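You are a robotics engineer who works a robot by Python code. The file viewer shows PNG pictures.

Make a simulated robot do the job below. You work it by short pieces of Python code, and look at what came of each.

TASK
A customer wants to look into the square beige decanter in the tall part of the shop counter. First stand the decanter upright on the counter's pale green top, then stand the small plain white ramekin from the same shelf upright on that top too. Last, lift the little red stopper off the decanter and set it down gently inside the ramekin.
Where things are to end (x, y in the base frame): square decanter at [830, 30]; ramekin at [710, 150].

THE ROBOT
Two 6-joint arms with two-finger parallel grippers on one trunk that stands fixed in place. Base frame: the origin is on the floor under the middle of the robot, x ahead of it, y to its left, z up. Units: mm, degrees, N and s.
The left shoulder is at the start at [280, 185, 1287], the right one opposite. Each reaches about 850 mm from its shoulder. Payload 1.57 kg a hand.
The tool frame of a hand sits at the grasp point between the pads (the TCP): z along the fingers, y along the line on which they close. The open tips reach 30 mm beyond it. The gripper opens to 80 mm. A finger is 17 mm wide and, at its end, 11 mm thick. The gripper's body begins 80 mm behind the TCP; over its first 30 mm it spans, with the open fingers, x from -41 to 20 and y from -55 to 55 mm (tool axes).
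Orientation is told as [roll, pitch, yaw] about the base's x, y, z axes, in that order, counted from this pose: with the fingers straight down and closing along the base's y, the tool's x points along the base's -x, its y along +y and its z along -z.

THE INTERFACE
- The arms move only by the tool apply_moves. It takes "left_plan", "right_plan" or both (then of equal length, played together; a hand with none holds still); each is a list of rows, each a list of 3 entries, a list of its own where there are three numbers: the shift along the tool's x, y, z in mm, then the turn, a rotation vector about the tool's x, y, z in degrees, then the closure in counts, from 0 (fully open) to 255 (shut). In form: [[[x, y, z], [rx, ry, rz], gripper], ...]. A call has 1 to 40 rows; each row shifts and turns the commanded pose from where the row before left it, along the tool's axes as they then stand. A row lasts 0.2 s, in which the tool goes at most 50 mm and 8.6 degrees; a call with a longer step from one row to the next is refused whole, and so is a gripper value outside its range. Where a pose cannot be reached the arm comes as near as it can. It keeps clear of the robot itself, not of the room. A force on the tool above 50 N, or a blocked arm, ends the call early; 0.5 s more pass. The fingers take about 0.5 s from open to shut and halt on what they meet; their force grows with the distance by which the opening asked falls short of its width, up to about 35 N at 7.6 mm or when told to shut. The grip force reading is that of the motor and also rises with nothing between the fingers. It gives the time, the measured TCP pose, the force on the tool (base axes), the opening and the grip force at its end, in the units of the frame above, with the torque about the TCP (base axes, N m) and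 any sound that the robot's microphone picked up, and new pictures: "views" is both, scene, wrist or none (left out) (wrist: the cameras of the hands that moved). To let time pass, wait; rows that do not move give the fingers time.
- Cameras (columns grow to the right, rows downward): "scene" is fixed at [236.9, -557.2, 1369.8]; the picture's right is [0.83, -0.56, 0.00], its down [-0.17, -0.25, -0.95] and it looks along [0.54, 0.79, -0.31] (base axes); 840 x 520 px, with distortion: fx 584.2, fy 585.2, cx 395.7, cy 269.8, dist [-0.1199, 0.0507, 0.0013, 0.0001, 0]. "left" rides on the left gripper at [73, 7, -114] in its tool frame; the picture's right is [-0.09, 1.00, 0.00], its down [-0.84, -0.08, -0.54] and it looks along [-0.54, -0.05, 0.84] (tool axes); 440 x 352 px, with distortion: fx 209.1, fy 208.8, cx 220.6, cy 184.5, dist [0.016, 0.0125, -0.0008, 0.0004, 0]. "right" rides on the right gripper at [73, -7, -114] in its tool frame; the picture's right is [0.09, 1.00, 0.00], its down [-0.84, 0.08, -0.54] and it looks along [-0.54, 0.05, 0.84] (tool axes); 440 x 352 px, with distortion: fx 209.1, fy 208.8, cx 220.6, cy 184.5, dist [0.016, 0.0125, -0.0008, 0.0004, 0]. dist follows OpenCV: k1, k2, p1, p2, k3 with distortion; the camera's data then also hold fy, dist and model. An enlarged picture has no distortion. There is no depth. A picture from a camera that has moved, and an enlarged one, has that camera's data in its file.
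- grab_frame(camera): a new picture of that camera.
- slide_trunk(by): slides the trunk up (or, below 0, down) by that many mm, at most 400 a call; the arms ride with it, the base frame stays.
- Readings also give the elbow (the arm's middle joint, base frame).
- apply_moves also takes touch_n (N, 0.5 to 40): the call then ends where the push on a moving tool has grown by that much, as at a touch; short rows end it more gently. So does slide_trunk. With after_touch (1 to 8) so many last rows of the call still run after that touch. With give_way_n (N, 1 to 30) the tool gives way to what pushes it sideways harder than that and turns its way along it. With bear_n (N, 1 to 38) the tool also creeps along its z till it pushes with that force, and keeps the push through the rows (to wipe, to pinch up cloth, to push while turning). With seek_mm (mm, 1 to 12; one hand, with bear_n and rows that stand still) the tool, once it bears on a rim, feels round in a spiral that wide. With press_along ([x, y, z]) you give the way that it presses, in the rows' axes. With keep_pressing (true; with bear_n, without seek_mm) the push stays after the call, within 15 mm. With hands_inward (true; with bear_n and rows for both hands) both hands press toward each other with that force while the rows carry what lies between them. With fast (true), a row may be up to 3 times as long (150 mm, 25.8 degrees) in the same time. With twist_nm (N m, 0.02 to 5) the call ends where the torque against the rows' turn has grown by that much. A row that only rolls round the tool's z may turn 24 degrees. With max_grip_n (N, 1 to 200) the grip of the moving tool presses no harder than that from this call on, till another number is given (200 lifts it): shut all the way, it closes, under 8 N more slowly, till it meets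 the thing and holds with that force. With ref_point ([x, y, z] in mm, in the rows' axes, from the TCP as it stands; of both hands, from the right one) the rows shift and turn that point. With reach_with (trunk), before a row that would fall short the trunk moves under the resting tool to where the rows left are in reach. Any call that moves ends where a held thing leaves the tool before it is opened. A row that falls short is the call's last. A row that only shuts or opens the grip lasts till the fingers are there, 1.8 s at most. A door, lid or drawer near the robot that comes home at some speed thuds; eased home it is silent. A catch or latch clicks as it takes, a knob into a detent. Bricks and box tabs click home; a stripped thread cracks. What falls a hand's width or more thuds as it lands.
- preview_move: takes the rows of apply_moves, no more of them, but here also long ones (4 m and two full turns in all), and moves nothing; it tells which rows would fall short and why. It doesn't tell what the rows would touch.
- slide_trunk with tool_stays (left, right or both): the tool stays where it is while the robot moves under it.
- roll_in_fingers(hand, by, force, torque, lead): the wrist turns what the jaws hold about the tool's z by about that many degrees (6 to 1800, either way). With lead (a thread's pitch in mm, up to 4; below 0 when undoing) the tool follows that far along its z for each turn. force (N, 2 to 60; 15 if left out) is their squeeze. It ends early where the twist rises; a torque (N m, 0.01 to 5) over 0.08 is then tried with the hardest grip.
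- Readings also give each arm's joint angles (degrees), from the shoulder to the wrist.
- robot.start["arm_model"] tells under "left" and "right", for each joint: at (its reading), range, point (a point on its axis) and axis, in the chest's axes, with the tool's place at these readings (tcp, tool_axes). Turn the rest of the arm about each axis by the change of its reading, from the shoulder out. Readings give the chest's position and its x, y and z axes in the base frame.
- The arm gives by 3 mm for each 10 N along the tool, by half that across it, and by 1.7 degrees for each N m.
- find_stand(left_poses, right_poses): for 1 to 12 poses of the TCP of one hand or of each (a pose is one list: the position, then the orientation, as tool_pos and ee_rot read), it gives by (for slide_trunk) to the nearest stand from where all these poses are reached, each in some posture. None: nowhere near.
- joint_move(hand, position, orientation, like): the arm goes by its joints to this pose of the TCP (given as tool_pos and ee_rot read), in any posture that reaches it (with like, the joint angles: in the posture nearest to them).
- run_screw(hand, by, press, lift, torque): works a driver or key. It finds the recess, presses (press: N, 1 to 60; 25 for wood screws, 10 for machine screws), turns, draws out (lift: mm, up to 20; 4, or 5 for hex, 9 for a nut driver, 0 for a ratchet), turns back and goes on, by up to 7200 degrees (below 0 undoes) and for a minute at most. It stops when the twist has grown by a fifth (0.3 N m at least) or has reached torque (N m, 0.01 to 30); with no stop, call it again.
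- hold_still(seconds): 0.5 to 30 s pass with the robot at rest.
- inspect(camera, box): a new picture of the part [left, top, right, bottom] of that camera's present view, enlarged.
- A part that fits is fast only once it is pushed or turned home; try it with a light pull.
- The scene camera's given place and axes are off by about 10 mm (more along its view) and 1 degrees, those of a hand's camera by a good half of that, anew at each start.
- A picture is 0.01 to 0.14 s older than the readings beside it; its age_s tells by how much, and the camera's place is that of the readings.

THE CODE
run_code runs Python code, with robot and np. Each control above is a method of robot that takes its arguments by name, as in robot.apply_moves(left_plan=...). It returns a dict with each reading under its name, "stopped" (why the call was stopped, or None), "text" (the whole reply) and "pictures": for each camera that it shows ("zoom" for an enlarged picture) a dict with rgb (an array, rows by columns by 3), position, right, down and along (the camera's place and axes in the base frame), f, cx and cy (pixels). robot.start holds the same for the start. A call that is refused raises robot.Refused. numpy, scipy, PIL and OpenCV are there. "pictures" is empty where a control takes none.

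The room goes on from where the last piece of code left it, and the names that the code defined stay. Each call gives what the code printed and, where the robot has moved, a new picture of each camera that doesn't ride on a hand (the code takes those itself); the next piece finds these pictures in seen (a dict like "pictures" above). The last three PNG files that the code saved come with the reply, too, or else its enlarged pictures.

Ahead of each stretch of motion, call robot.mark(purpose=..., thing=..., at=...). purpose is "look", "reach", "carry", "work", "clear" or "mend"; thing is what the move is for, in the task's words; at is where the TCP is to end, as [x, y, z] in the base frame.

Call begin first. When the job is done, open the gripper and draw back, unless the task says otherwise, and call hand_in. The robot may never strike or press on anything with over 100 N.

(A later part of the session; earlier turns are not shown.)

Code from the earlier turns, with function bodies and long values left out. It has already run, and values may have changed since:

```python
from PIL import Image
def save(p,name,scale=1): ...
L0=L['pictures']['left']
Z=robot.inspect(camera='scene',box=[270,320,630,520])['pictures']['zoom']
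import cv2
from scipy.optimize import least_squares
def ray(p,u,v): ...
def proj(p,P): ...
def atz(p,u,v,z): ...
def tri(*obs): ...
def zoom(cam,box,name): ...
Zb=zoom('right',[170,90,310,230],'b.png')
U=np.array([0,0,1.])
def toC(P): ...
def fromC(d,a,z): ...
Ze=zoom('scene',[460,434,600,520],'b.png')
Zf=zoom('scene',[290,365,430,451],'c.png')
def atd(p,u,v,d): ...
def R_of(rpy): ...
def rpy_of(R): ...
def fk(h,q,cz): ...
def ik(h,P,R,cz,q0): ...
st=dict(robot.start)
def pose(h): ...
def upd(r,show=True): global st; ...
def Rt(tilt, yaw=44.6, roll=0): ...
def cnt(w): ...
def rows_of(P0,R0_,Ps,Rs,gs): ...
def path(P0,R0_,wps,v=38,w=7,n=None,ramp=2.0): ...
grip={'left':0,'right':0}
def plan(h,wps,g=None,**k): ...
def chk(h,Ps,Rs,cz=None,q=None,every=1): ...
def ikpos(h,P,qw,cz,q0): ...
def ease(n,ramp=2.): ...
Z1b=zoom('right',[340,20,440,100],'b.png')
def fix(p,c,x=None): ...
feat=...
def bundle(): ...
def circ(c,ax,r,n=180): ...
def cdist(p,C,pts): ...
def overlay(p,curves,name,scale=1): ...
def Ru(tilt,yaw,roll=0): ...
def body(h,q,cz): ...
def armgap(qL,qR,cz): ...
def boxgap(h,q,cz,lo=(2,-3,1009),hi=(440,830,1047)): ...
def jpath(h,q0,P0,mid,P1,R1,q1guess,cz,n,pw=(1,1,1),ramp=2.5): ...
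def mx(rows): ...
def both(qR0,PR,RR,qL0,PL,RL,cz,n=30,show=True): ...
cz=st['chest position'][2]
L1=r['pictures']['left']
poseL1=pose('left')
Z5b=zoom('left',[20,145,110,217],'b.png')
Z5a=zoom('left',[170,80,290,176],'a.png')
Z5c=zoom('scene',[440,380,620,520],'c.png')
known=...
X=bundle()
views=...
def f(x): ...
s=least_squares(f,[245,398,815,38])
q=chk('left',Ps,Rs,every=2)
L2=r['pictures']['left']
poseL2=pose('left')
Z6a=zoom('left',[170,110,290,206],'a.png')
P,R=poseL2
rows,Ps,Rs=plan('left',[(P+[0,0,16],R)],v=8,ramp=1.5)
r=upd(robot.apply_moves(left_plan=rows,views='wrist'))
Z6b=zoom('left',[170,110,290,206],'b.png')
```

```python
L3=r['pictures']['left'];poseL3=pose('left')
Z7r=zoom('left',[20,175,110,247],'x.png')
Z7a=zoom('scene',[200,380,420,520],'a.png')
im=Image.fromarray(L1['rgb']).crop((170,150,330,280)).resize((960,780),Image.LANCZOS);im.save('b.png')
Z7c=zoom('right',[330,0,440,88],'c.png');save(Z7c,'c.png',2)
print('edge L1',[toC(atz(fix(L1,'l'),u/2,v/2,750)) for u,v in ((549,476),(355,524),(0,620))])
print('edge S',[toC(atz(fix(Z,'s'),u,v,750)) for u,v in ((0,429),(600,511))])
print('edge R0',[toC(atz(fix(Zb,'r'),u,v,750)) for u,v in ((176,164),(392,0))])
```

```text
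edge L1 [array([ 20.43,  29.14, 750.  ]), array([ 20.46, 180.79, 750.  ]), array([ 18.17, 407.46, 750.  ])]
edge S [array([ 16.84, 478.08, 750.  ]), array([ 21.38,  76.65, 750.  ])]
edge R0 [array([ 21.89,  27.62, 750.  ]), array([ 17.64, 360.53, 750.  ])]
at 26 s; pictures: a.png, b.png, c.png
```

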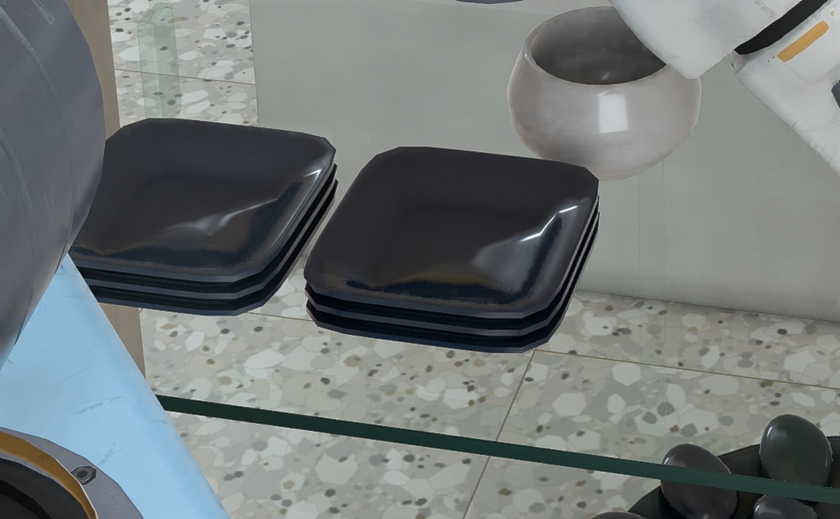

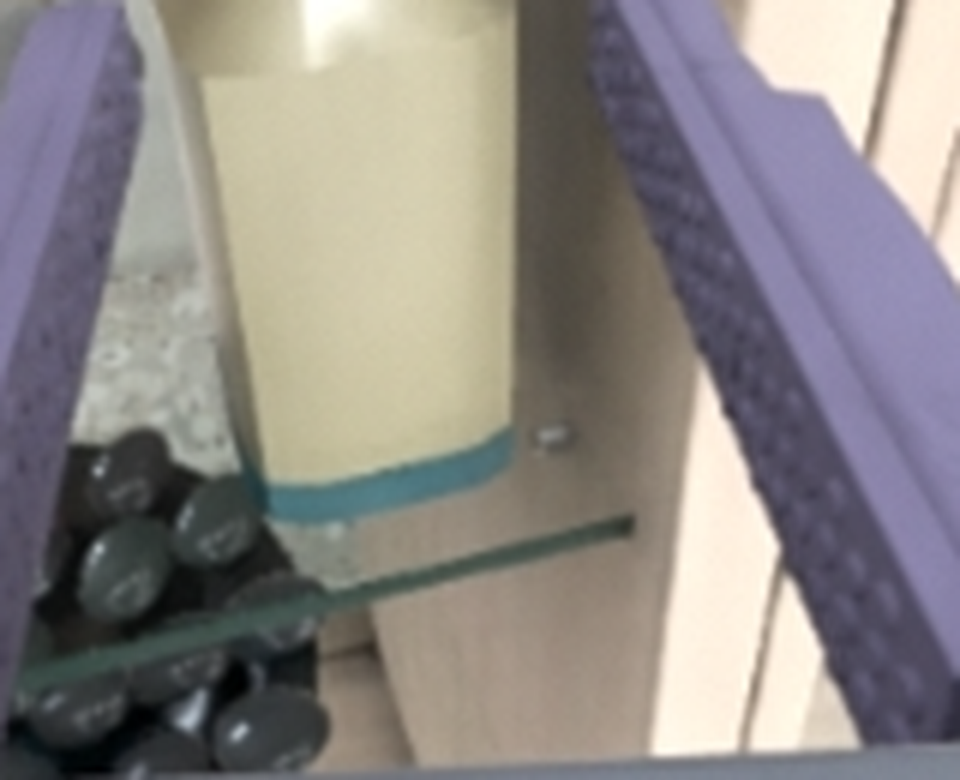

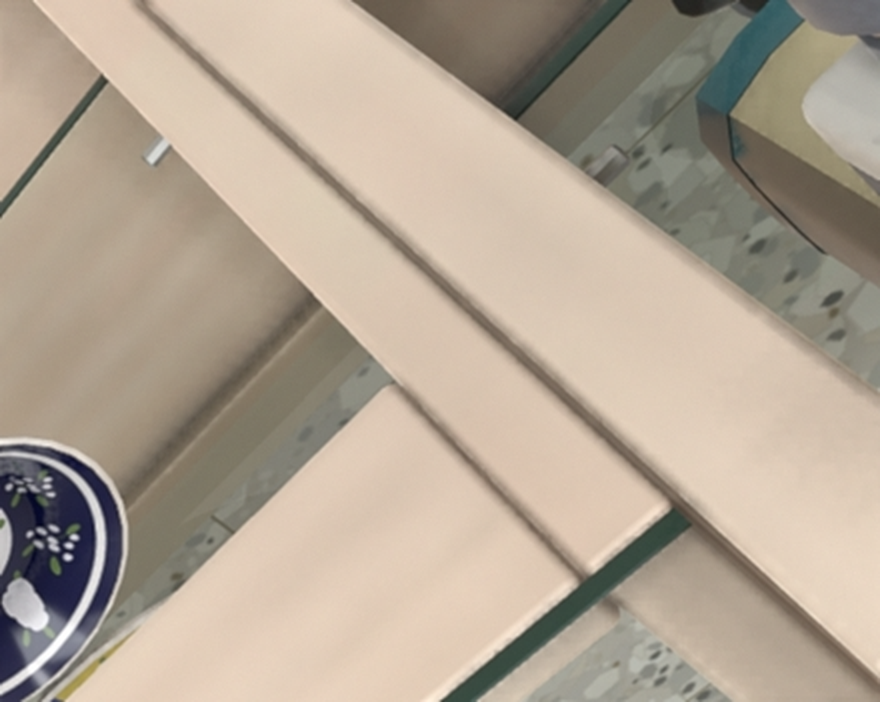

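```python
P,R=pose('left')
rows,Ps,Rs=plan('left',[(fromC(18,89,953),R)],v=5,ramp=1)
r=upd(robot.apply_moves(left_plan=rows,touch_n=2.0))
Z6c=zoom('left',[170,110,290,206],'b.png');save(Z6c,'b.png',2)
def shift(a,b,box):
    g=lambda p:cv2.cvtColor(p['rgb'],cv2.COLOR_RGB2GRAY)
    x0,y0,x1,y1=box;m=cv2.matchTemplate(g(b),g(a)[y0:y1,x0:x1],cv2.TM_CCOEFF_NORMED);_,v,_,l=cv2.minMaxLoc(m);return l[0]-x0,l[1]-y0,round(v,2)
sh=shift(Z6b,Z6c,(130,140,315,330));print(sh)
assert not r['stopped'] and abs(sh[0])+abs(sh[1])<6
yawD=21
hd=np.array([np.cos(np.radians(yawD)),np.sin(np.radians(yawD)),0])
Pp=np.array([830,30,0])-10*hd;cp=toC(Pp);print(cp)
wp=[(fromC(-50,97,957),Ru(0,42)),(fromC(-84,112,1010),Ru(0,28)),(fromC(-88,125,1120),Ru(0,12)),(fromC(-80,135,1222),Ru(0,10)),(fromC(-30,140,1256),Ru(0,13)),(fromC(100,148,1252),Ru(0,21)),(fromC(cp[0],cp[1],1232),Ru(0,21))]
rows,Ps,Rs=plan('left',wp,v=30,w=5,ramp=3)
q=st['left_joint angles']
for p,rr_ in zip(Ps,Rs):
    q,e=ik('left',p,rr_,cz,q);cor=toC([p+rr_@[-178,sy*39,10+39] for sy in (-1,1)])
    print(toC(p).round(),q.round(),round(e,1),round(armgap(q,st['right_joint angles'],cz)),round(boxgap('left',q,cz)),'dec far d',cor[:,0].max().round(),'bottom',cor[0,2].round())
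print(robot.preview_move(left_plan=rows)['text'])
```

```text
stopped None t 28.3 chest [281.1, -0.7, 1150.1]
left [782.2, -93.9, 950.8] C [ 18.31  91.63 950.8 ] [31.9, 89.9, -103.0] F [0.3, 0.5, -4.1] T [-0.03, 0.03, 0.0] w 27.9 34.9 [-51.9, 86.0, 0.0, 50.3, -84.8, 94.8, -43.4]
right [690.7, -465.9, 1250.8] C [-308.04 -109.   1250.8 ] [-0.3, -20.2, -22.1] F [0.2, -0.2, -0.5] T [-0.03, -0.03, -0.02] w 30.3 35.5 [36.5, 16.5, 0.0, 79.1, 5.1, 64.8, -15.7]
(0, 0, 0.95)
[130.18 150.29   0.  ]
[ 13.  92. 951.] [-52.  86.   0.  51. -85.  95. -43.] 0.0 113 27 dec far d 62.0 bottom 773.0
[ -2.  92. 951.] [-54.  86.   0.  51. -84.  96. -43.] 0.0 106 30 dec far d 47.0 bottom 773.0
[-26.  94. 953.] [-57.  85.   0.  52. -83.  97. -42.] 0.0 92 34 dec far d 23.0 bottom 775.0
[-53.  98. 958.] [-60.  83.   0.  56. -82.  97. -40.] 0.0 76 43 dec far d -2.0 bottom 780.0
[-70. 103. 973.] [-62.  77.   0.  67. -84.  95. -36.] 0.0 61 46 dec far d -15.0 bottom 795.0
[-81. 109. 995.] [-63.  71.   0.  77. -86.  92. -32.] 0.0 50 49 dec far d -24.0 bottom 817.0
[ -85.  114. 1021.] [-64.  64.   0.  87. -90.  90. -29.] 0.0 45 52 dec far d -26.0 bottom 843.0
[ -87.  118. 1050.] [-64.  58.   0.  95. -94.  88. -27.] 0.0 43 54 dec far d -26.0 bottom 872.0
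[ -87.  121. 1080.] [-64.  52.   0. 101. -97.  86. -26.] 0.0 42 62 dec far d -26.0 bottom 902.0
[ -88.  124. 1110.] [ -64.   46.    0.  107. -101.   84.  -26.] 0.0 48 78 dec far d -26.0 bottom 932.0
[ -88.  127. 1140.] [ -64.   41.    0.  110. -103.   83.  -29.] 0.0 47 98 dec far d -25.0 bottom 962.0
[ -86.  130. 1169.] [ -64.   36.    0.  111. -103.   82.  -32.] 0.0 46 114 dec far d -24.0 bottom 991.0
[ -84.  133. 1199.] [ -64.   32.    0.  112. -103.   81.  -36.] 0.0 47 114 dec far d -21.0 bottom 1021.0
[ -77.  136. 1228.] [ -63.   27.    0.  112. -103.   79.  -39.] 0.0 50 114 dec far d -15.0 bottom 1050.0
[ -55.  138. 1248.] [ -60.   25.    0.  112. -103.   78.  -42.] 0.0 66 114 dec far d 7.0 bottom 1070.0
[ -27.  140. 1256.] [ -56.   23.    0.  112. -105.   76.  -43.] 0.0 88 114 dec far d 35.0 bottom 1078.0
[   3.  142. 1256.] [ -53.   23.    0.  112. -106.   75.  -42.] 0.0 112 114 dec far d 64.0 bottom 1078.0
[  32.  144. 1255.] [ -49.   24.    0.  112. -108.   73.  -42.] 0.0 136 114 dec far d 94.0 bottom 1077.0
[  62.  146. 1254.] [ -45.   24.    0.  111. -109.   72.  -42.] 0.0 160 114 dec far d 123.0 bottom 1076.0
[  92.  147. 1253.] [ -41.   25.    0.  109. -111.   70.  -42.] 0.0 182 114 dec far d 153.0 bottom 1075.0
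[ 115.  149. 1245.] [ -38.   26.    0.  109. -113.   69.  -40.] 0.0 200 114 dec far d 176.0 bottom 1067.0
[ 126.  150. 1235.] [ -36.   28.    0.  110. -115.   69.  -38.] 0.0 209 114 dec far d 187.0 bottom 1057.0
[ 130.  150. 1232.] [ -36.   28.    0.  110. -116.   68.  -37.] 0.0 212 114 dec far d 191.0 bottom 1054.0
every row is in reach
at 28 s; pictures: scene, b.png
```

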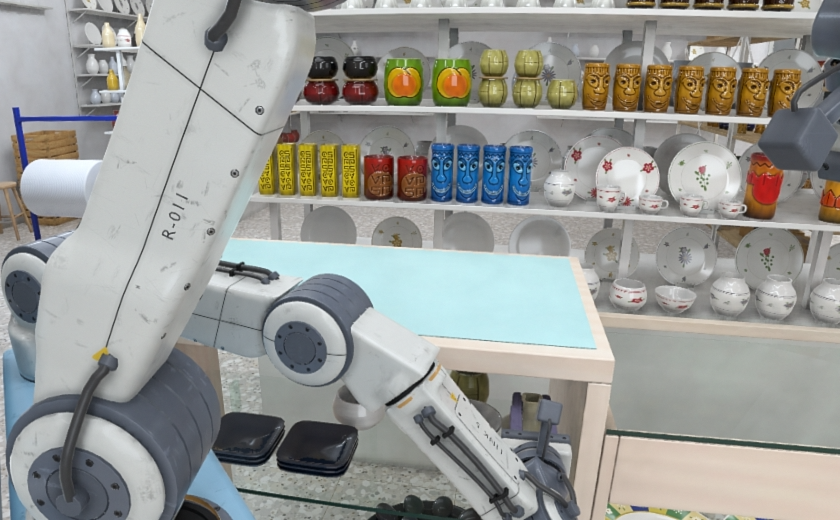

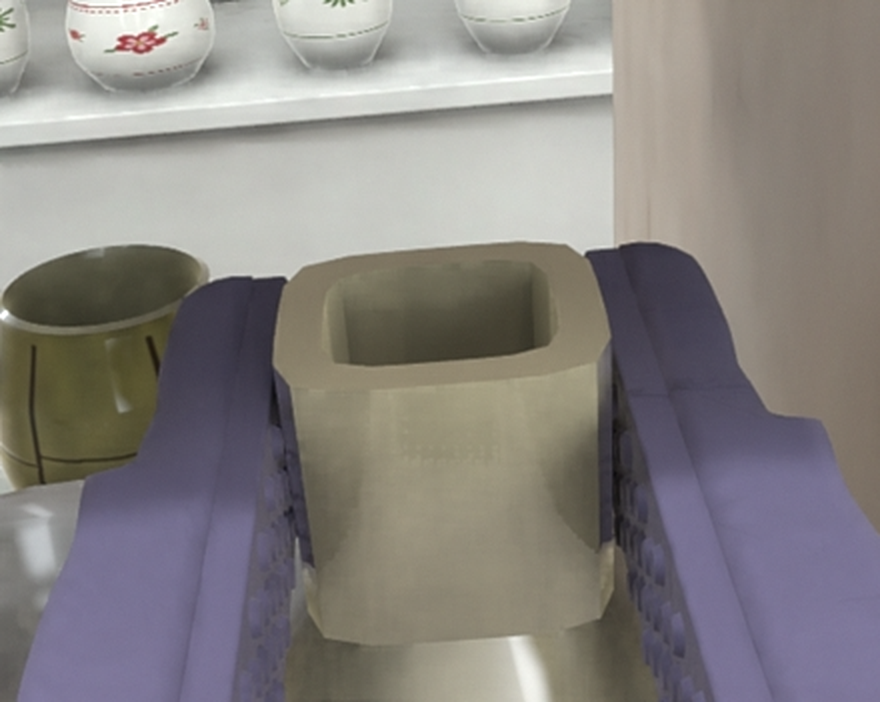

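```python
wp[3]=(fromC(-84,135,1226),Ru(0,10));wp[-1]=(fromC(cp[0],cp[1],1235),Ru(0,21))
rows,Ps,Rs=plan('left',wp,v=30,w=5,ramp=3)
r=upd(robot.apply_moves(left_plan=rows))
assert not r['stopped']
Z6d=zoom('left',[170,110,290,206],'x.png');sh=shift(Z6c,Z6d,(130,140,315,330));print(sh)
assert abs(sh[0])+abs(sh[1])<6
rows,Ps,Rs=plan('left',[(fromC(cp[0],cp[1],1215),Ru(0,21))],v=2,ramp=1)
r=upd(robot.apply_moves(left_plan=rows,touch_n=2.5,views='wrist'));save(r['pictures']['left'],'l.png',2)
Z8=zoom('scene',[380,150,640,330],'a.png')
```

```text
stopped None t 33.7 chest [281.2, -0.7, 1150.1]
left [819.5, 25.2, 1235.7] C [ 128.5   150.24 1235.7 ] [-164.2, 89.8, 36.6] F [-0.2, 0.1, -3.6] T [-0.01, 0.02, -0.02] w 27.9 34.7 [-36.0, 27.8, 0.0, 109.6, -115.9, 68.4, -37.6]
right [690.7, -465.8, 1250.8] C [-307.97 -108.93 1250.8 ] [-0.3, -20.2, -22.1] F [0.8, 0.2, -0.9] T [0.01, 0.02, 0.03] w 30.3 34.7 [36.5, 16.5, 0.0, 79.1, 5.1, 64.8, -15.7]
(0, -1, 0.62)
stopped stopped in row 10 (left hand): the force on the tool changed by as much as was asked; the commanded pose now lies on the row's line, as far along as the tool got t 36.1 chest [281.1, -0.7, 1150.0]
left [821.8, 25.7, 1224.0] C [ 130.48  148.98 1224.  ] [-148.8, 89.8, 52.0] F [0.0, 0.0, -2.2] T [-0.02, 0.05, 0.01] w 27.9 35.0 [-35.9, 29.1, 0.0, 110.0, -116.5, 69.1, -36.0]
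right [690.6, -465.8, 1250.7] C [-308.04 -108.86 1250.7 ] [-0.3, -20.2, -22.1] F [-0.5, 0.3, 0.0] T [-0.01, 0.0, 0.04] w 30.3 35.1 [36.5, 16.5, 0.0, 79.1, 5.1, 64.8, -15.7]
at 36 s; pictures: scene, x.png, l.png, a.png
```

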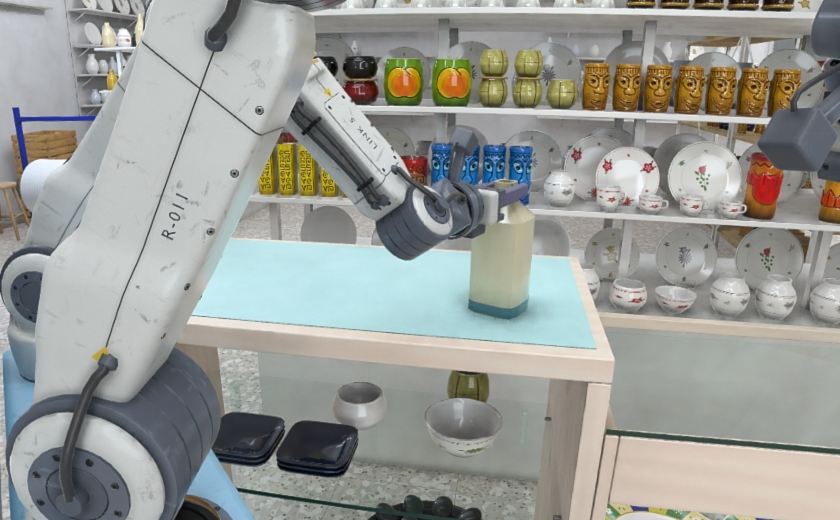

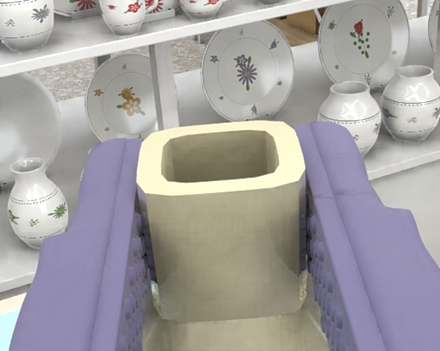

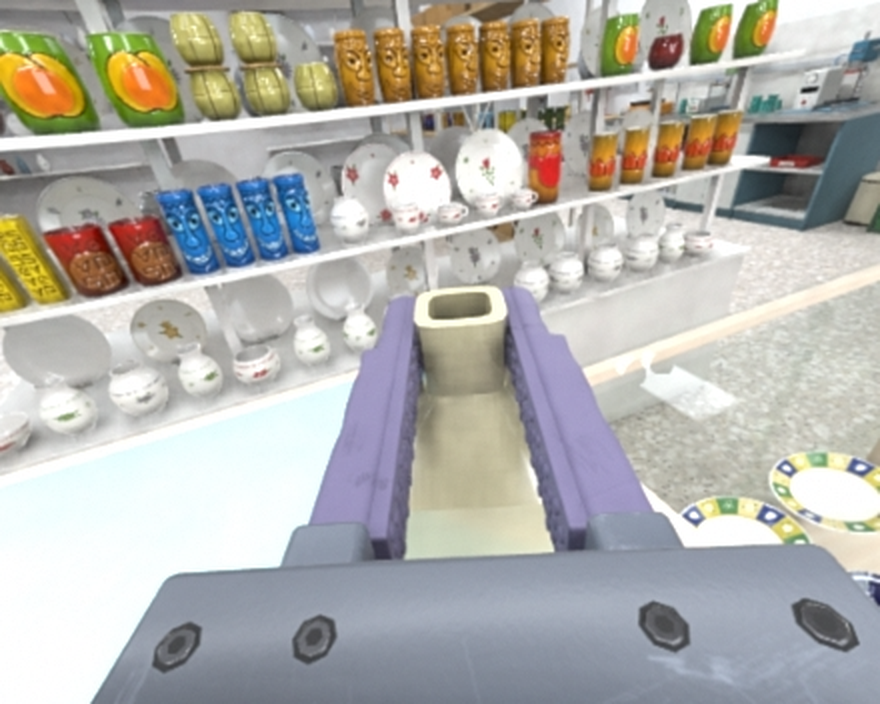

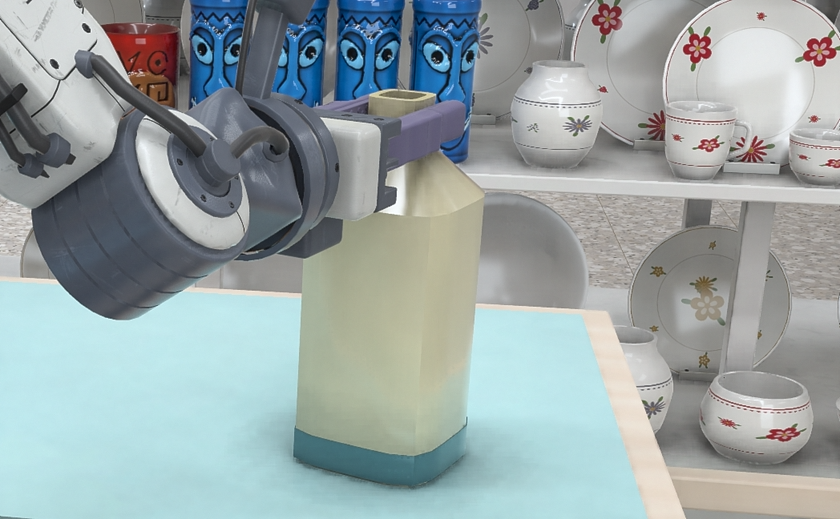

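```python
PL,RL=pose('left');neck=PL+RL@[14.2,0,10];print('neck',neck)
qpark=np.array([2,-5,0,55,-55,70,-36.]);Ppark,Rpark,_=fk('left',qpark,cz);print(Ppark,rpy_of(Rpark),[round(boxgap('left',qpark,c)) for c in (700,740,780)])
Rins=Rt(71,21);plug=np.array([-2.2,-0.6,21.])
Pins=neck+[0,0,26]-Rins@plug;print(Pins)
n=26
Pb=PL-48*RL[:,2]+[0,0,6]
P1,R1_=path(PL+[0,0,-.6],RL,[(Pb,RL)],v=24,ramp=1.2,n=3)
qb,_=ik('left',Pb,RL,cz,st['left_joint angles'])
b=jpath('left',qb,Pb,[np.array([715,140,1370.])],Ppark,Rpark,qpark,cz,18,ramp=2)
PsL=[PL+[0,0,-.6]]*3+P1+b[0];RsL=[RL]*3+R1_+b[1];QL=[np.array(st['left_joint angles'])]*3+[qb]*3+b[2];gL=[255,150,80]+[80]*(len(PsL)-3)
PR,RR=pose('right')
P2,R2=path(PR,RR,[(np.array([795,-230,1285.]),Rt(71,0)),(Pins+[-3,-50,14],Rt(71,18)),(Pins,Rins)],v=34,ramp=3)
pad=12
PsR=[PR]*pad+P2;RsR=[RR]*pad+R2
while len(PsL)<len(PsR): PsL.append(PsL[-1]);RsL.append(RsL[-1]);QL.append(QL[-1]);gL.append(80)
q=st['right_joint angles']
for i in range(len(PsR)):
    q,e=ik('right',PsR[i],RsR[i],cz,q)
    print(i,PsL[i].round(),QL[i].round(),PsR[i].round(),q.round(),round(e,1),round(armgap(QL[i],q,cz)))
rl=rows_of(PL,RL,PsL,RsL,gL);rr=rows_of(PR,RR,PsR,RsR,[255]*len(PsR));print(mx(rl),mx(rr))
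print(robot.preview_move(left_plan=rl,right_plan=rr)['text'])
```

```text
neck [ 831.12   29.21 1238.23]
[ 617.6   369.63 1651.81] [ 78.53 -13.98 -33.52] [83, 94, 92]
[ 822.58   26.58 1283.37]
0 [ 822.   26. 1223.] [ -36.   29.    0.  110. -116.   69.  -36.] [ 691. -466. 1251.] [ 36.  17.   0.  79.   5.  65. -16.] 0.0 210
1 [ 822.   26. 1223.] [ -36.   29.    0.  110. -116.   69.  -36.] [ 691. -466. 1251.] [ 36.  17.   0.  79.   5.  65. -16.] 0.0 210
2 [ 822.   26. 1223.] [ -36.   29.    0.  110. -116.   69.  -36.] [ 691. -466. 1251.] [ 36.  17.   0.  79.   5.  65. -16.] 0.0 210
3 [ 812.   22. 1225.] [ -42.   25.    0.  115. -112.   73.  -36.] [ 691. -466. 1251.] [ 36.  17.   0.  79.   5.  65. -16.] 0.0 177
4 [ 787.   13. 1228.] [ -42.   25.    0.  115. -112.   73.  -36.] [ 691. -466. 1251.] [ 36.  17.   0.  79.   5.  65. -16.] 0.0 177
5 [ 777.    9. 1230.] [ -42.   25.    0.  115. -112.   73.  -36.] [ 691. -466. 1251.] [ 36.  17.   0.  79.   5.  65. -16.] 0.0 177
6 [ 774.   15. 1236.] [ -42.   24.    0.  116. -111.   73.  -36.] [ 691. -466. 1251.] [ 36.  17.   0.  79.   5.  65. -16.] 0.0 178
7 [ 765.   33. 1254.] [ -41.   20.    0.  117. -108.   73.  -36.] [ 691. -466. 1251.] [ 36.  17.   0.  79.   5.  65. -16.] 0.0 180
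8 [ 754.   56. 1279.] [ -40.   15.    0.  118. -105.   73.  -36.] [ 691. -466. 1251.] [ 36.  17.   0.  79.   5.  65. -16.] 0.0 185
9 [ 743.   80. 1304.] [ -39.   11.    0.  118. -101.   73.  -36.] [ 691. -466. 1251.] [ 36.  17.   0.  79.   5.  65. -16.] 0.0 191
10 [ 732.  103. 1329.] [-38.   6.   0. 117. -98.  72. -36.] [ 691. -466. 1251.] [ 36.  17.   0.  79.   5.  65. -16.] 0.0 198
11 [ 721.  127. 1355.] [-36.   2.   0. 116. -94.  72. -36.] [ 691. -466. 1251.] [ 36.  17.   0.  79.   5.  65. -16.] 0.0 207
12 [ 711.  149. 1381.] [-34.  -2.   0. 113. -91.  72. -36.] [ 694. -461. 1252.] [ 36.  17.   0.  79.   5.  65. -15.] 0.0 217
13 [ 701.  172. 1407.] [-32.  -5.   0. 110. -87.  72. -36.] [ 702. -448. 1254.] [ 34.  17.   0.  78.   5.  66. -15.] 0.0 228
14 [ 691.  195. 1433.] [-30.  -7.   0. 107. -84.  72. -36.] [ 716. -424. 1259.] [ 31.  17.   0.  77.   4.  66. -13.] 0.0 238
15 [ 681.  217. 1460.] [-27. -10.   0. 103. -80.  71. -36.] [ 731. -396. 1264.] [ 27.  17.   0.  76.   4.  68. -12.] 0.0 240
16 [ 671.  240. 1486.] [-24. -11.   0.  98. -76.  71. -36.] [ 745. -367. 1268.] [ 23.  17.   0.  74.   3.  69. -11.] 0.0 240
17 [ 662.  262. 1513.] [-20. -12.   0.  92. -73.  71. -36.] [ 757. -337. 1273.] [ 19.  18.   0.  73.   3.  70. -10.] 0.0 240
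18 [ 652.  284. 1541.] [-16. -12.   0.  86. -69.  71. -36.] [ 769. -307. 1277.] [15. 19.  0. 71.  3. 71. -8.] 0.0 240
19 [ 643.  305. 1568.] [-12. -11.   0.  79. -66.  71. -36.] [ 780. -276. 1280.] [11. 20.  0. 68.  2. 73. -7.] 0.0 240
20 [ 635.  327. 1596.] [ -7. -10.   0.  72. -62.  70. -36.] [ 790. -246. 1284.] [ 8. 21.  0. 65.  2. 74. -6.] 0.0 240
21 [ 626.  348. 1624.] [ -3.  -8.   0.  64. -59.  70. -36.] [ 799. -214. 1286.] [ 4. 23.  0. 63.  2. 76. -6.] 0.0 240
22 [ 620.  364. 1645.] [  1.  -6.   0.  57. -56.  70. -36.] [ 806. -182. 1289.] [ 0. 24.  0. 60.  2. 77. -5.] 0.0 240
23 [ 618.  370. 1652.] [  2.  -5.   0.  55. -55.  70. -36.] [ 810. -150. 1292.] [-3. 26.  0. 57.  1. 79. -4.] 0.0 240
24 [ 618.  370. 1652.] [  2.  -5.   0.  55. -55.  70. -36.] [ 813. -118. 1294.] [-7. 27.  0. 54.  1. 80. -3.] 0.0 240
25 [ 618.  370. 1652.] [  2.  -5.   0.  55. -55.  70. -36.] [ 815.  -85. 1296.] [-10.  29.   0.  50.   1.  82.  -2.] 0.0 240
26 [ 618.  370. 1652.] [  2.  -5.   0.  55. -55.  70. -36.] [ 817.  -53. 1297.] [-14.  32.   0.  45.   1.  84.  -2.] 0.0 239
27 [ 618.  370. 1652.] [  2.  -5.   0.  55. -55.  70. -36.] [ 820.  -20. 1297.] [-17.  36.   0.  38.   0.  87.  -1.] 0.0 236
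28 [ 618.  370. 1652.] [  2.  -5.   0.  55. -55.  70. -36.] [ 822.    6. 1291.] [-19.  39.   0.  34.   0.  88.  -0.] 0.0 233
29 [ 618.  370. 1652.] [  2.  -5.   0.  55. -55.  70. -36.] [ 822.   21. 1285.] [-21.  40.   0.  33.  -0.  88.   0.] 0.0 230
30 [ 618.  370. 1652.] [  2.  -5.   0.  55. -55.  70. -36.] [ 823.   27. 1283.] [-21.  41.   0.  32.  -0.  88.   0.] 0.0 230
(np.float64(36.2), np.float64(7.9)) (np.float64(32.6), np.float64(2.9))
every row is in reach
at 36 s; pictures: scene
```

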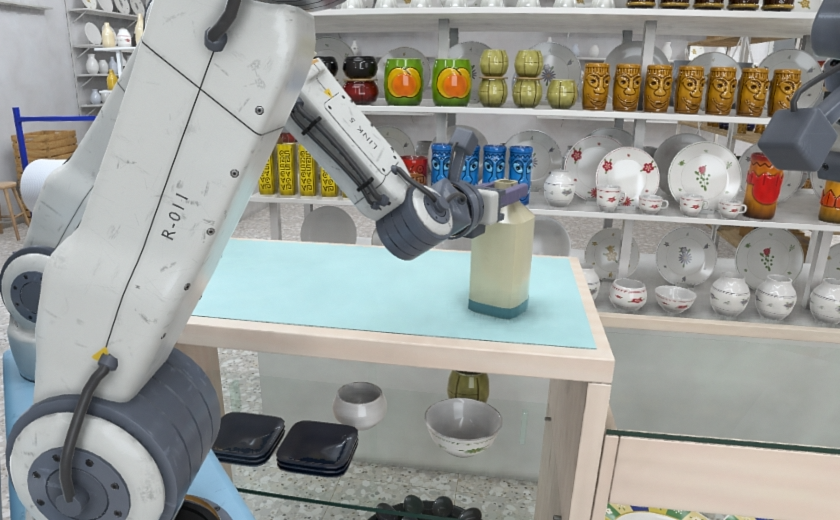

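```python
qpark=np.array([-2,-5,0,60,-42,72,-36.]);Ppark,Rpark,_=fk('left',qpark,cz);gaps=[round(boxgap('left',qpark,c)) for c in (700,740,780)];print(Ppark,gaps)
assert gaps[1]>55
b=jpath('left',qb,Pb,[np.array([715,130,1360.])],Ppark,Rpark,qpark,cz,19,ramp=2)
PsL=[PL+[0,0,-.6]]*3+P1+b[0];RsL=[RL]*3+R1_+b[1]
while len(PsL)<len(PsR): PsL.append(PsL[-1]);RsL.append(RsL[-1])
gL=[255,150,80]+[80]*(len(PsL)-3)
rl=rows_of(PL,RL,PsL,RsL,gL);print(mx(rl),len(rl),len(rr))
assert 'every row' in robot.preview_move(left_plan=rl,right_plan=rr)['text']
robot.mark(purpose='clear',thing='square beige decanter',at=Ppark.round().tolist())
r=upd(robot.apply_moves(left_plan=rl[:3]));grip['left']=80
assert not r['stopped'] and r['left_grip_width']>48
robot.mark(purpose='mend',thing='little red stopper',at=(Pins-[0,0,42]).round().tolist())
r=upd(robot.apply_moves(left_plan=rl[3:],right_plan=rr[3:],views='wrist'))
save(r['pictures']['right'],'r.png',2);pose5=pose('right')
Z9a=zoom('right',[160,115,280,225],'a.png');save(Z9a,'a.png',2)
Z9b=zoom('scene',[440,120,580,206],'b.png')
P,R=pose5
print('neck',2*proj(fix(Z9a,'r'),neck),proj(fix(Z9b,'s'),neck),'plug',proj(fix(Z9b,'s'),P+R@plug))
```

```text
[ 657.83  314.61 1586.57] [60, 94, 92]
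(np.float64(28.8), np.float64(7.7)) 31 31
stopped None t 37.6 chest [281.0, -0.7, 1150.1]
left [821.4, 27.0, 1223.6] C [ 131.11  150.19 1223.6 ] [11.3, 89.8, -147.5] F [0.1, -0.8, -0.4] T [-0.02, 0.01, 0.01] w 54.5 0.1 [-36.1, 29.3, 0.0, 109.5, -115.6, 69.0, -36.4]
right [690.5, -465.9, 1250.9] C [-308.18 -108.86 1250.9 ] [-0.3, -20.2, -22.1] F [-0.2, -0.4, 0.4] T [-0.01, 0.0, -0.01] w 30.3 35.2 [36.5, 16.5, 0.0, 79.1, 5.1, 64.8, -15.7]
stopped None t 43.8 chest [281.0, -0.6, 1150.2]
left [657.2, 312.9, 1585.8] C [ 214.94  469.05 1585.8 ] [65.1, -15.7, -40.7] F [-0.4, 0.3, -0.2] T [0.01, 0.02, 0.0] w 54.5 0.1 [-2.6, -5.2, 0.0, 60.2, -42.5, 72.6, -35.5]
right [821.2, 26.5, 1283.9] C [ 130.62  149.97 1283.9 ] [0.2, -19.1, 20.9] F [-0.3, -0.1, -0.4] T [0.01, 0.01, -0.02] w 30.3 35.4 [-21.2, 40.2, 0.0, 33.0, 0.1, 87.7, 0.3]
neck [[437.19 208.7 ]] [[394.44 364.5 ]] plug [[397.7  251.35]]
at 44 s; pictures: scene, r.png, a.png, b.png
```

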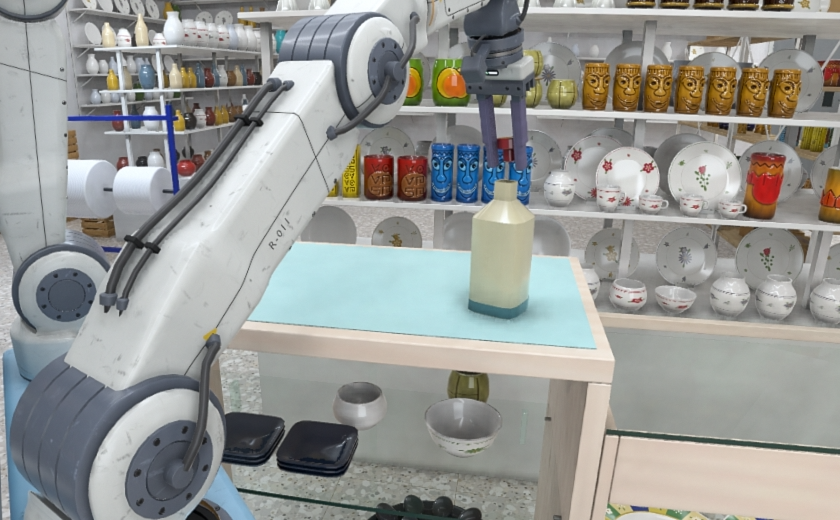

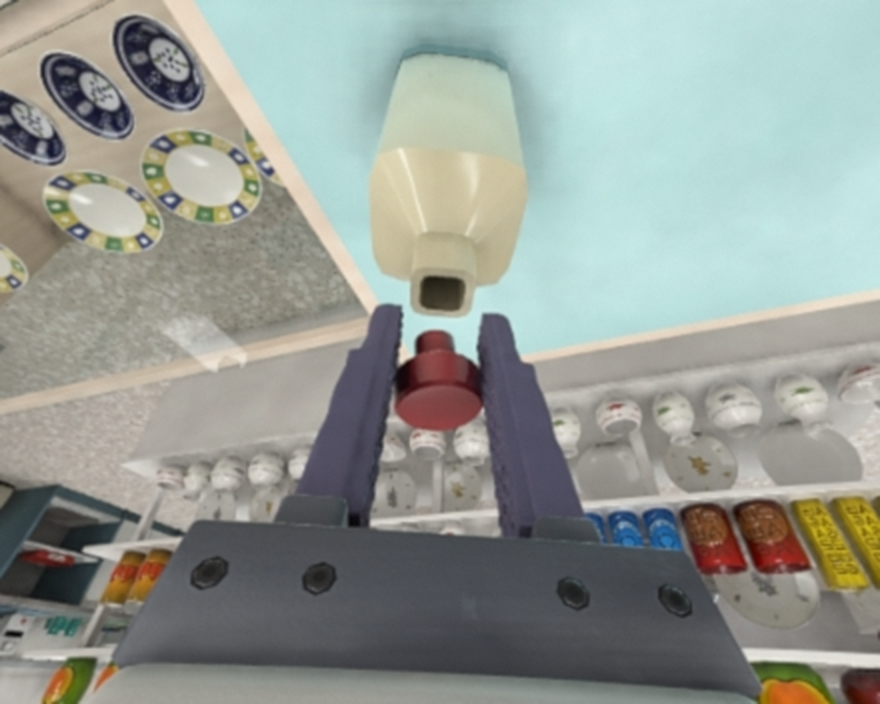

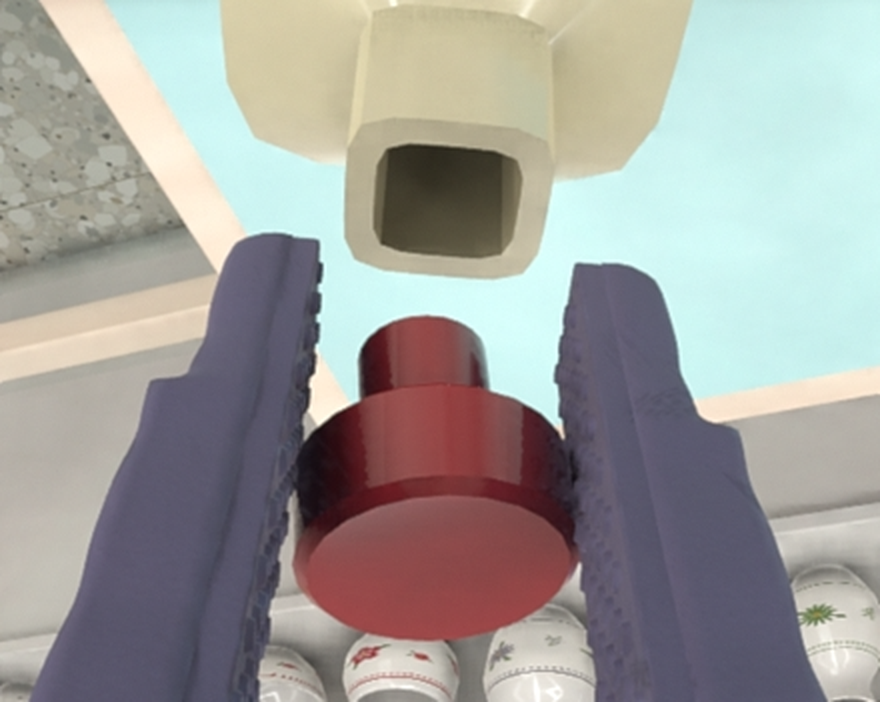

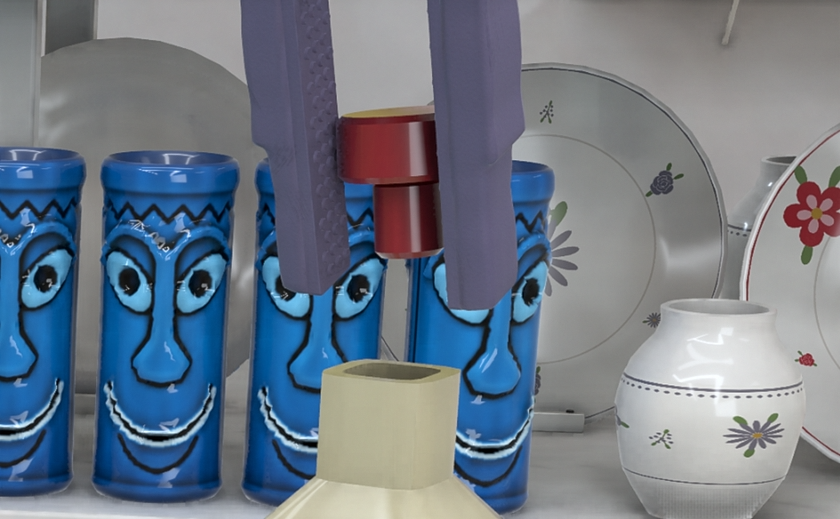

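```python
pa=fix(Z9a,'r');pb=fix(Z9b,'s');P,R=pose5
nk,e1=tri((pa,448/2,200/2),(pb,391,371));pe,e2=tri((pa,423/2,364/2),(pb,408.5,251));ct,e3=tri((pa,438/2,567/2),(pb,395,113))
for nm,p,e in (('neck',nk,e1),('plug',pe,e2),('top',ct,e3)): print(nm,p,R.T@(p-P),e)
ax=(pe-ct)/np.linalg.norm(pe-ct);print(ax,R.T@ax,np.linalg.norm(pe-ct),np.degrees(np.arccos(-ax[2])))
print('tips',proj(pb,[P+R@[sx*8.5,sy*15.15,30] for sy in (1,-1) for sx in (-1,1)]))
tl_,e=tri((pa,576/2,263/2),(pb,320,293));print('left tip',R.T@(tl_-P),e)
cs=[atz(pa,u/2,v/2,nk[2]) for u,v in ((361,123),(546,141),(523,273),(354,258))];print(np.array(cs),np.mean(cs,0))
print('yaw',np.degrees(np.arctan2(*(cs[3]-cs[0]+cs[2]-cs[1])[[1,0]])),np.degrees(np.arctan2(*(cs[1]-cs[0]+cs[2]-cs[3])[[1,0]]))-90)
cur=[circ(ct,ax,14),circ(ct+1.6*ax,ax,15.7),circ(ct+15*ax,ax,15.7),circ(pe,ax,8.2),circ(pe-15*ax,ax,8.2)]
overlay(pa,cur,'a.png',2);overlay(pb,cur,'b.png',1)
```

```text
neck [ 830.85   30.34 1236.43] [ 5.72 -0.02 48.25] [0.3, 0.3]
plug [ 832.9    29.02 1264.58] [-4.85 -1.9  22.12] [0.1, 0.1]
top [ 827.06   29.85 1296.59] [-10.45   1.08  -9.81] [0.4, 0.4]
[ 0.18 -0.03 -0.98] [ 0.17 -0.09  0.98] 32.55215821251282 10.442290728644442
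tips [[350.33 269.13]
 [319.39 300.44]
 [469.45 280.39]
 [439.51 312.5 ]]
left tip [ 7.22 15.67 28.82] [0.1, 0.1]
[[ 824.11   15.03 1236.43]
 [ 815.84   37.24 1236.43]
 [ 837.9    45.94 1236.43]
 [ 846.36   23.47 1236.43]] [ 831.05   30.42 1236.43]
yaw 21.15596658508358 20.52192181082212
at 44 s; pictures: a.png, b.png
```

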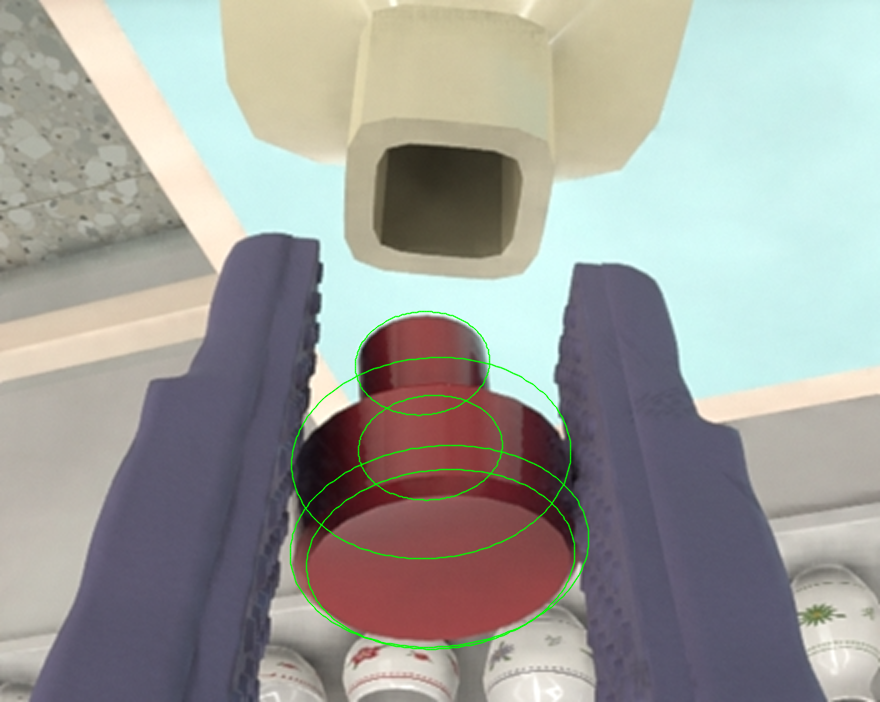

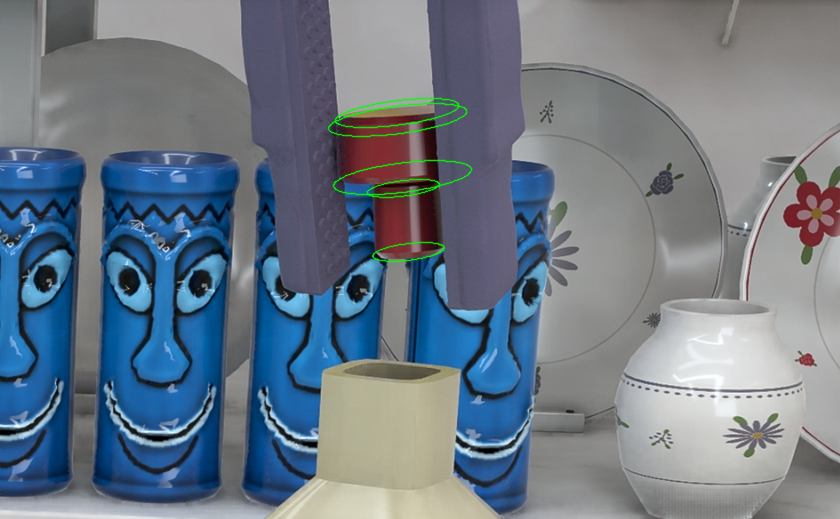

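```python
P,R=pose('right');lat=np.array([-hd[1],hd[0],0])
rows,Ps,Rs=plan('right',[(P-1.0*hd+.5*lat-[0,0,10],R),(P-1.0*hd+.5*lat-[0,0,24],R)],v=4,ramp=1)
r=upd(robot.apply_moves(right_plan=rows,touch_n=2.0))
Z10a=zoom('right',[170,135,270,215],'a.png');save(Z10a,'a.png',2)
Z10b=zoom('scene',[440,130,580,216],'b.png')
```

```text
stopped None t 45.8 chest [281.0, -0.6, 1150.1]
left [657.3, 312.8, 1585.7] C [ 214.94  468.91 1585.7 ] [65.1, -15.7, -40.7] F [-0.2, -0.5, 0.0] T [-0.03, -0.02, 0.01] w 54.5 0.1 [-2.6, -5.2, 0.0, 60.2, -42.5, 72.6, -35.5]
right [820.7, 26.6, 1260.3] C [ 130.33  150.4  1260.3 ] [0.2, -19.1, 20.9] F [-0.1, -0.9, -0.8] T [-0.01, 0.02, 0.02] w 30.3 35.1 [-21.3, 36.6, 0.0, 44.5, 0.0, 79.8, 0.4]
at 46 s; pictures: scene, a.png, b.png
```

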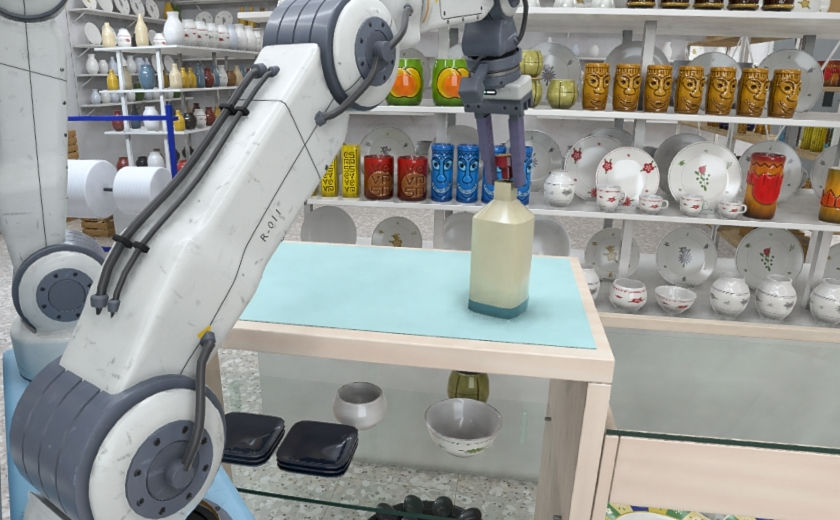

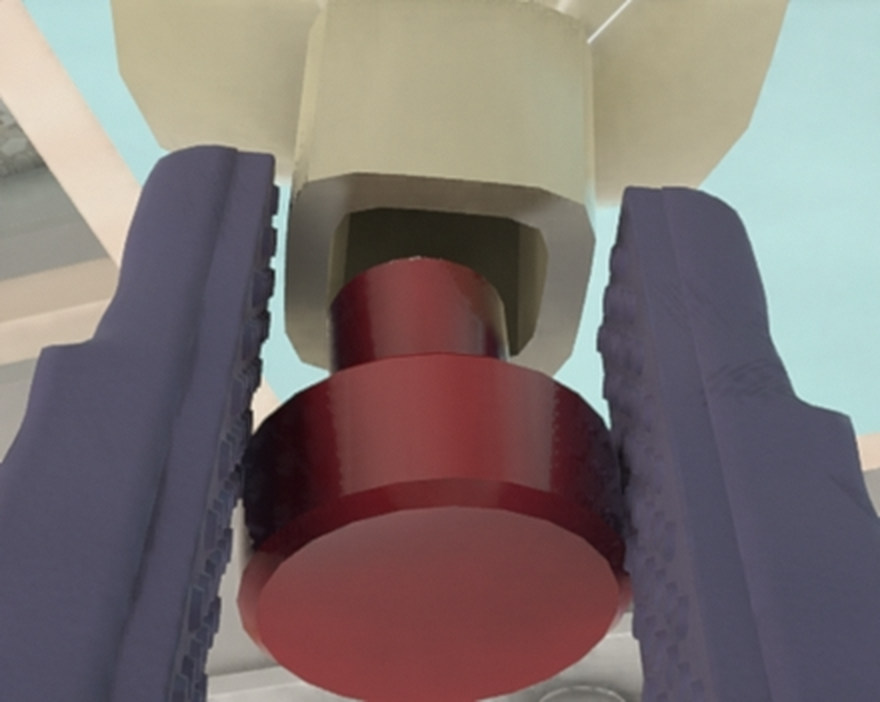

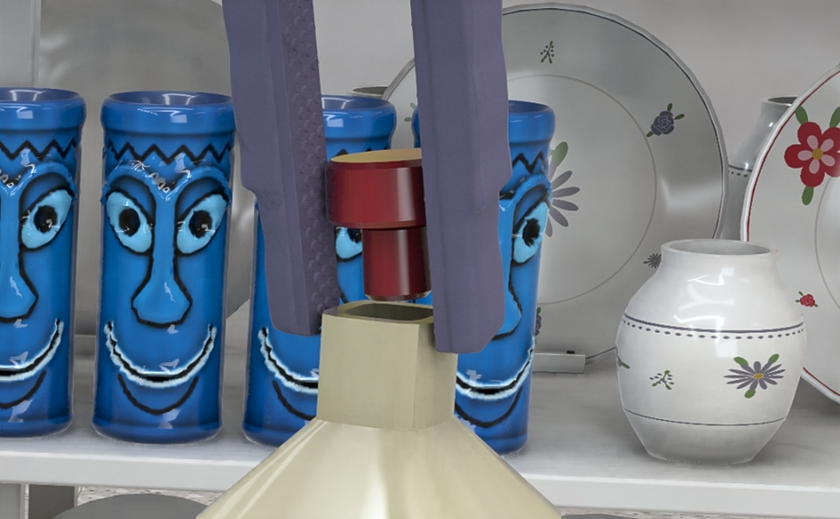

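```python
P,R=pose('right')
Ps=[P+.8*lat-[0,0,z] for z in (0.5,1.5,3,4.5,6,8,10,12,14,16,17.5,19)]
r=upd(robot.apply_moves(right_plan=rows_of(P,R,Ps,[R]*len(Ps),[255]*len(Ps)),touch_n=2.0))
Z10a=zoom('right',[170,135,270,215],'a.png');save(Z10a,'a.png',2)
Z10b=zoom('scene',[440,130,580,216],'b.png')
```

```text
stopped None t 48.6 chest [281.0, -0.6, 1150.2]
left [657.3, 312.7, 1585.8] C [ 214.87  468.84 1585.8 ] [65.1, -15.7, -40.7] F [0.3, 0.3, 0.1] T [-0.01, 0.01, 0.02] w 54.5 0.0 [-2.6, -5.2, 0.0, 60.2, -42.5, 72.6, -35.5]
right [821.0, 26.0, 1241.7] C [ 130.13  149.76 1241.7 ] [0.1, -19.2, 20.9] F [0.5, -1.1, 0.4] T [-0.05, -0.02, 0.01] w 30.3 35.4 [-21.4, 35.5, 0.0, 50.3, -0.1, 75.1, 0.5]
at 49 s; pictures: scene, a.png, b.png
```

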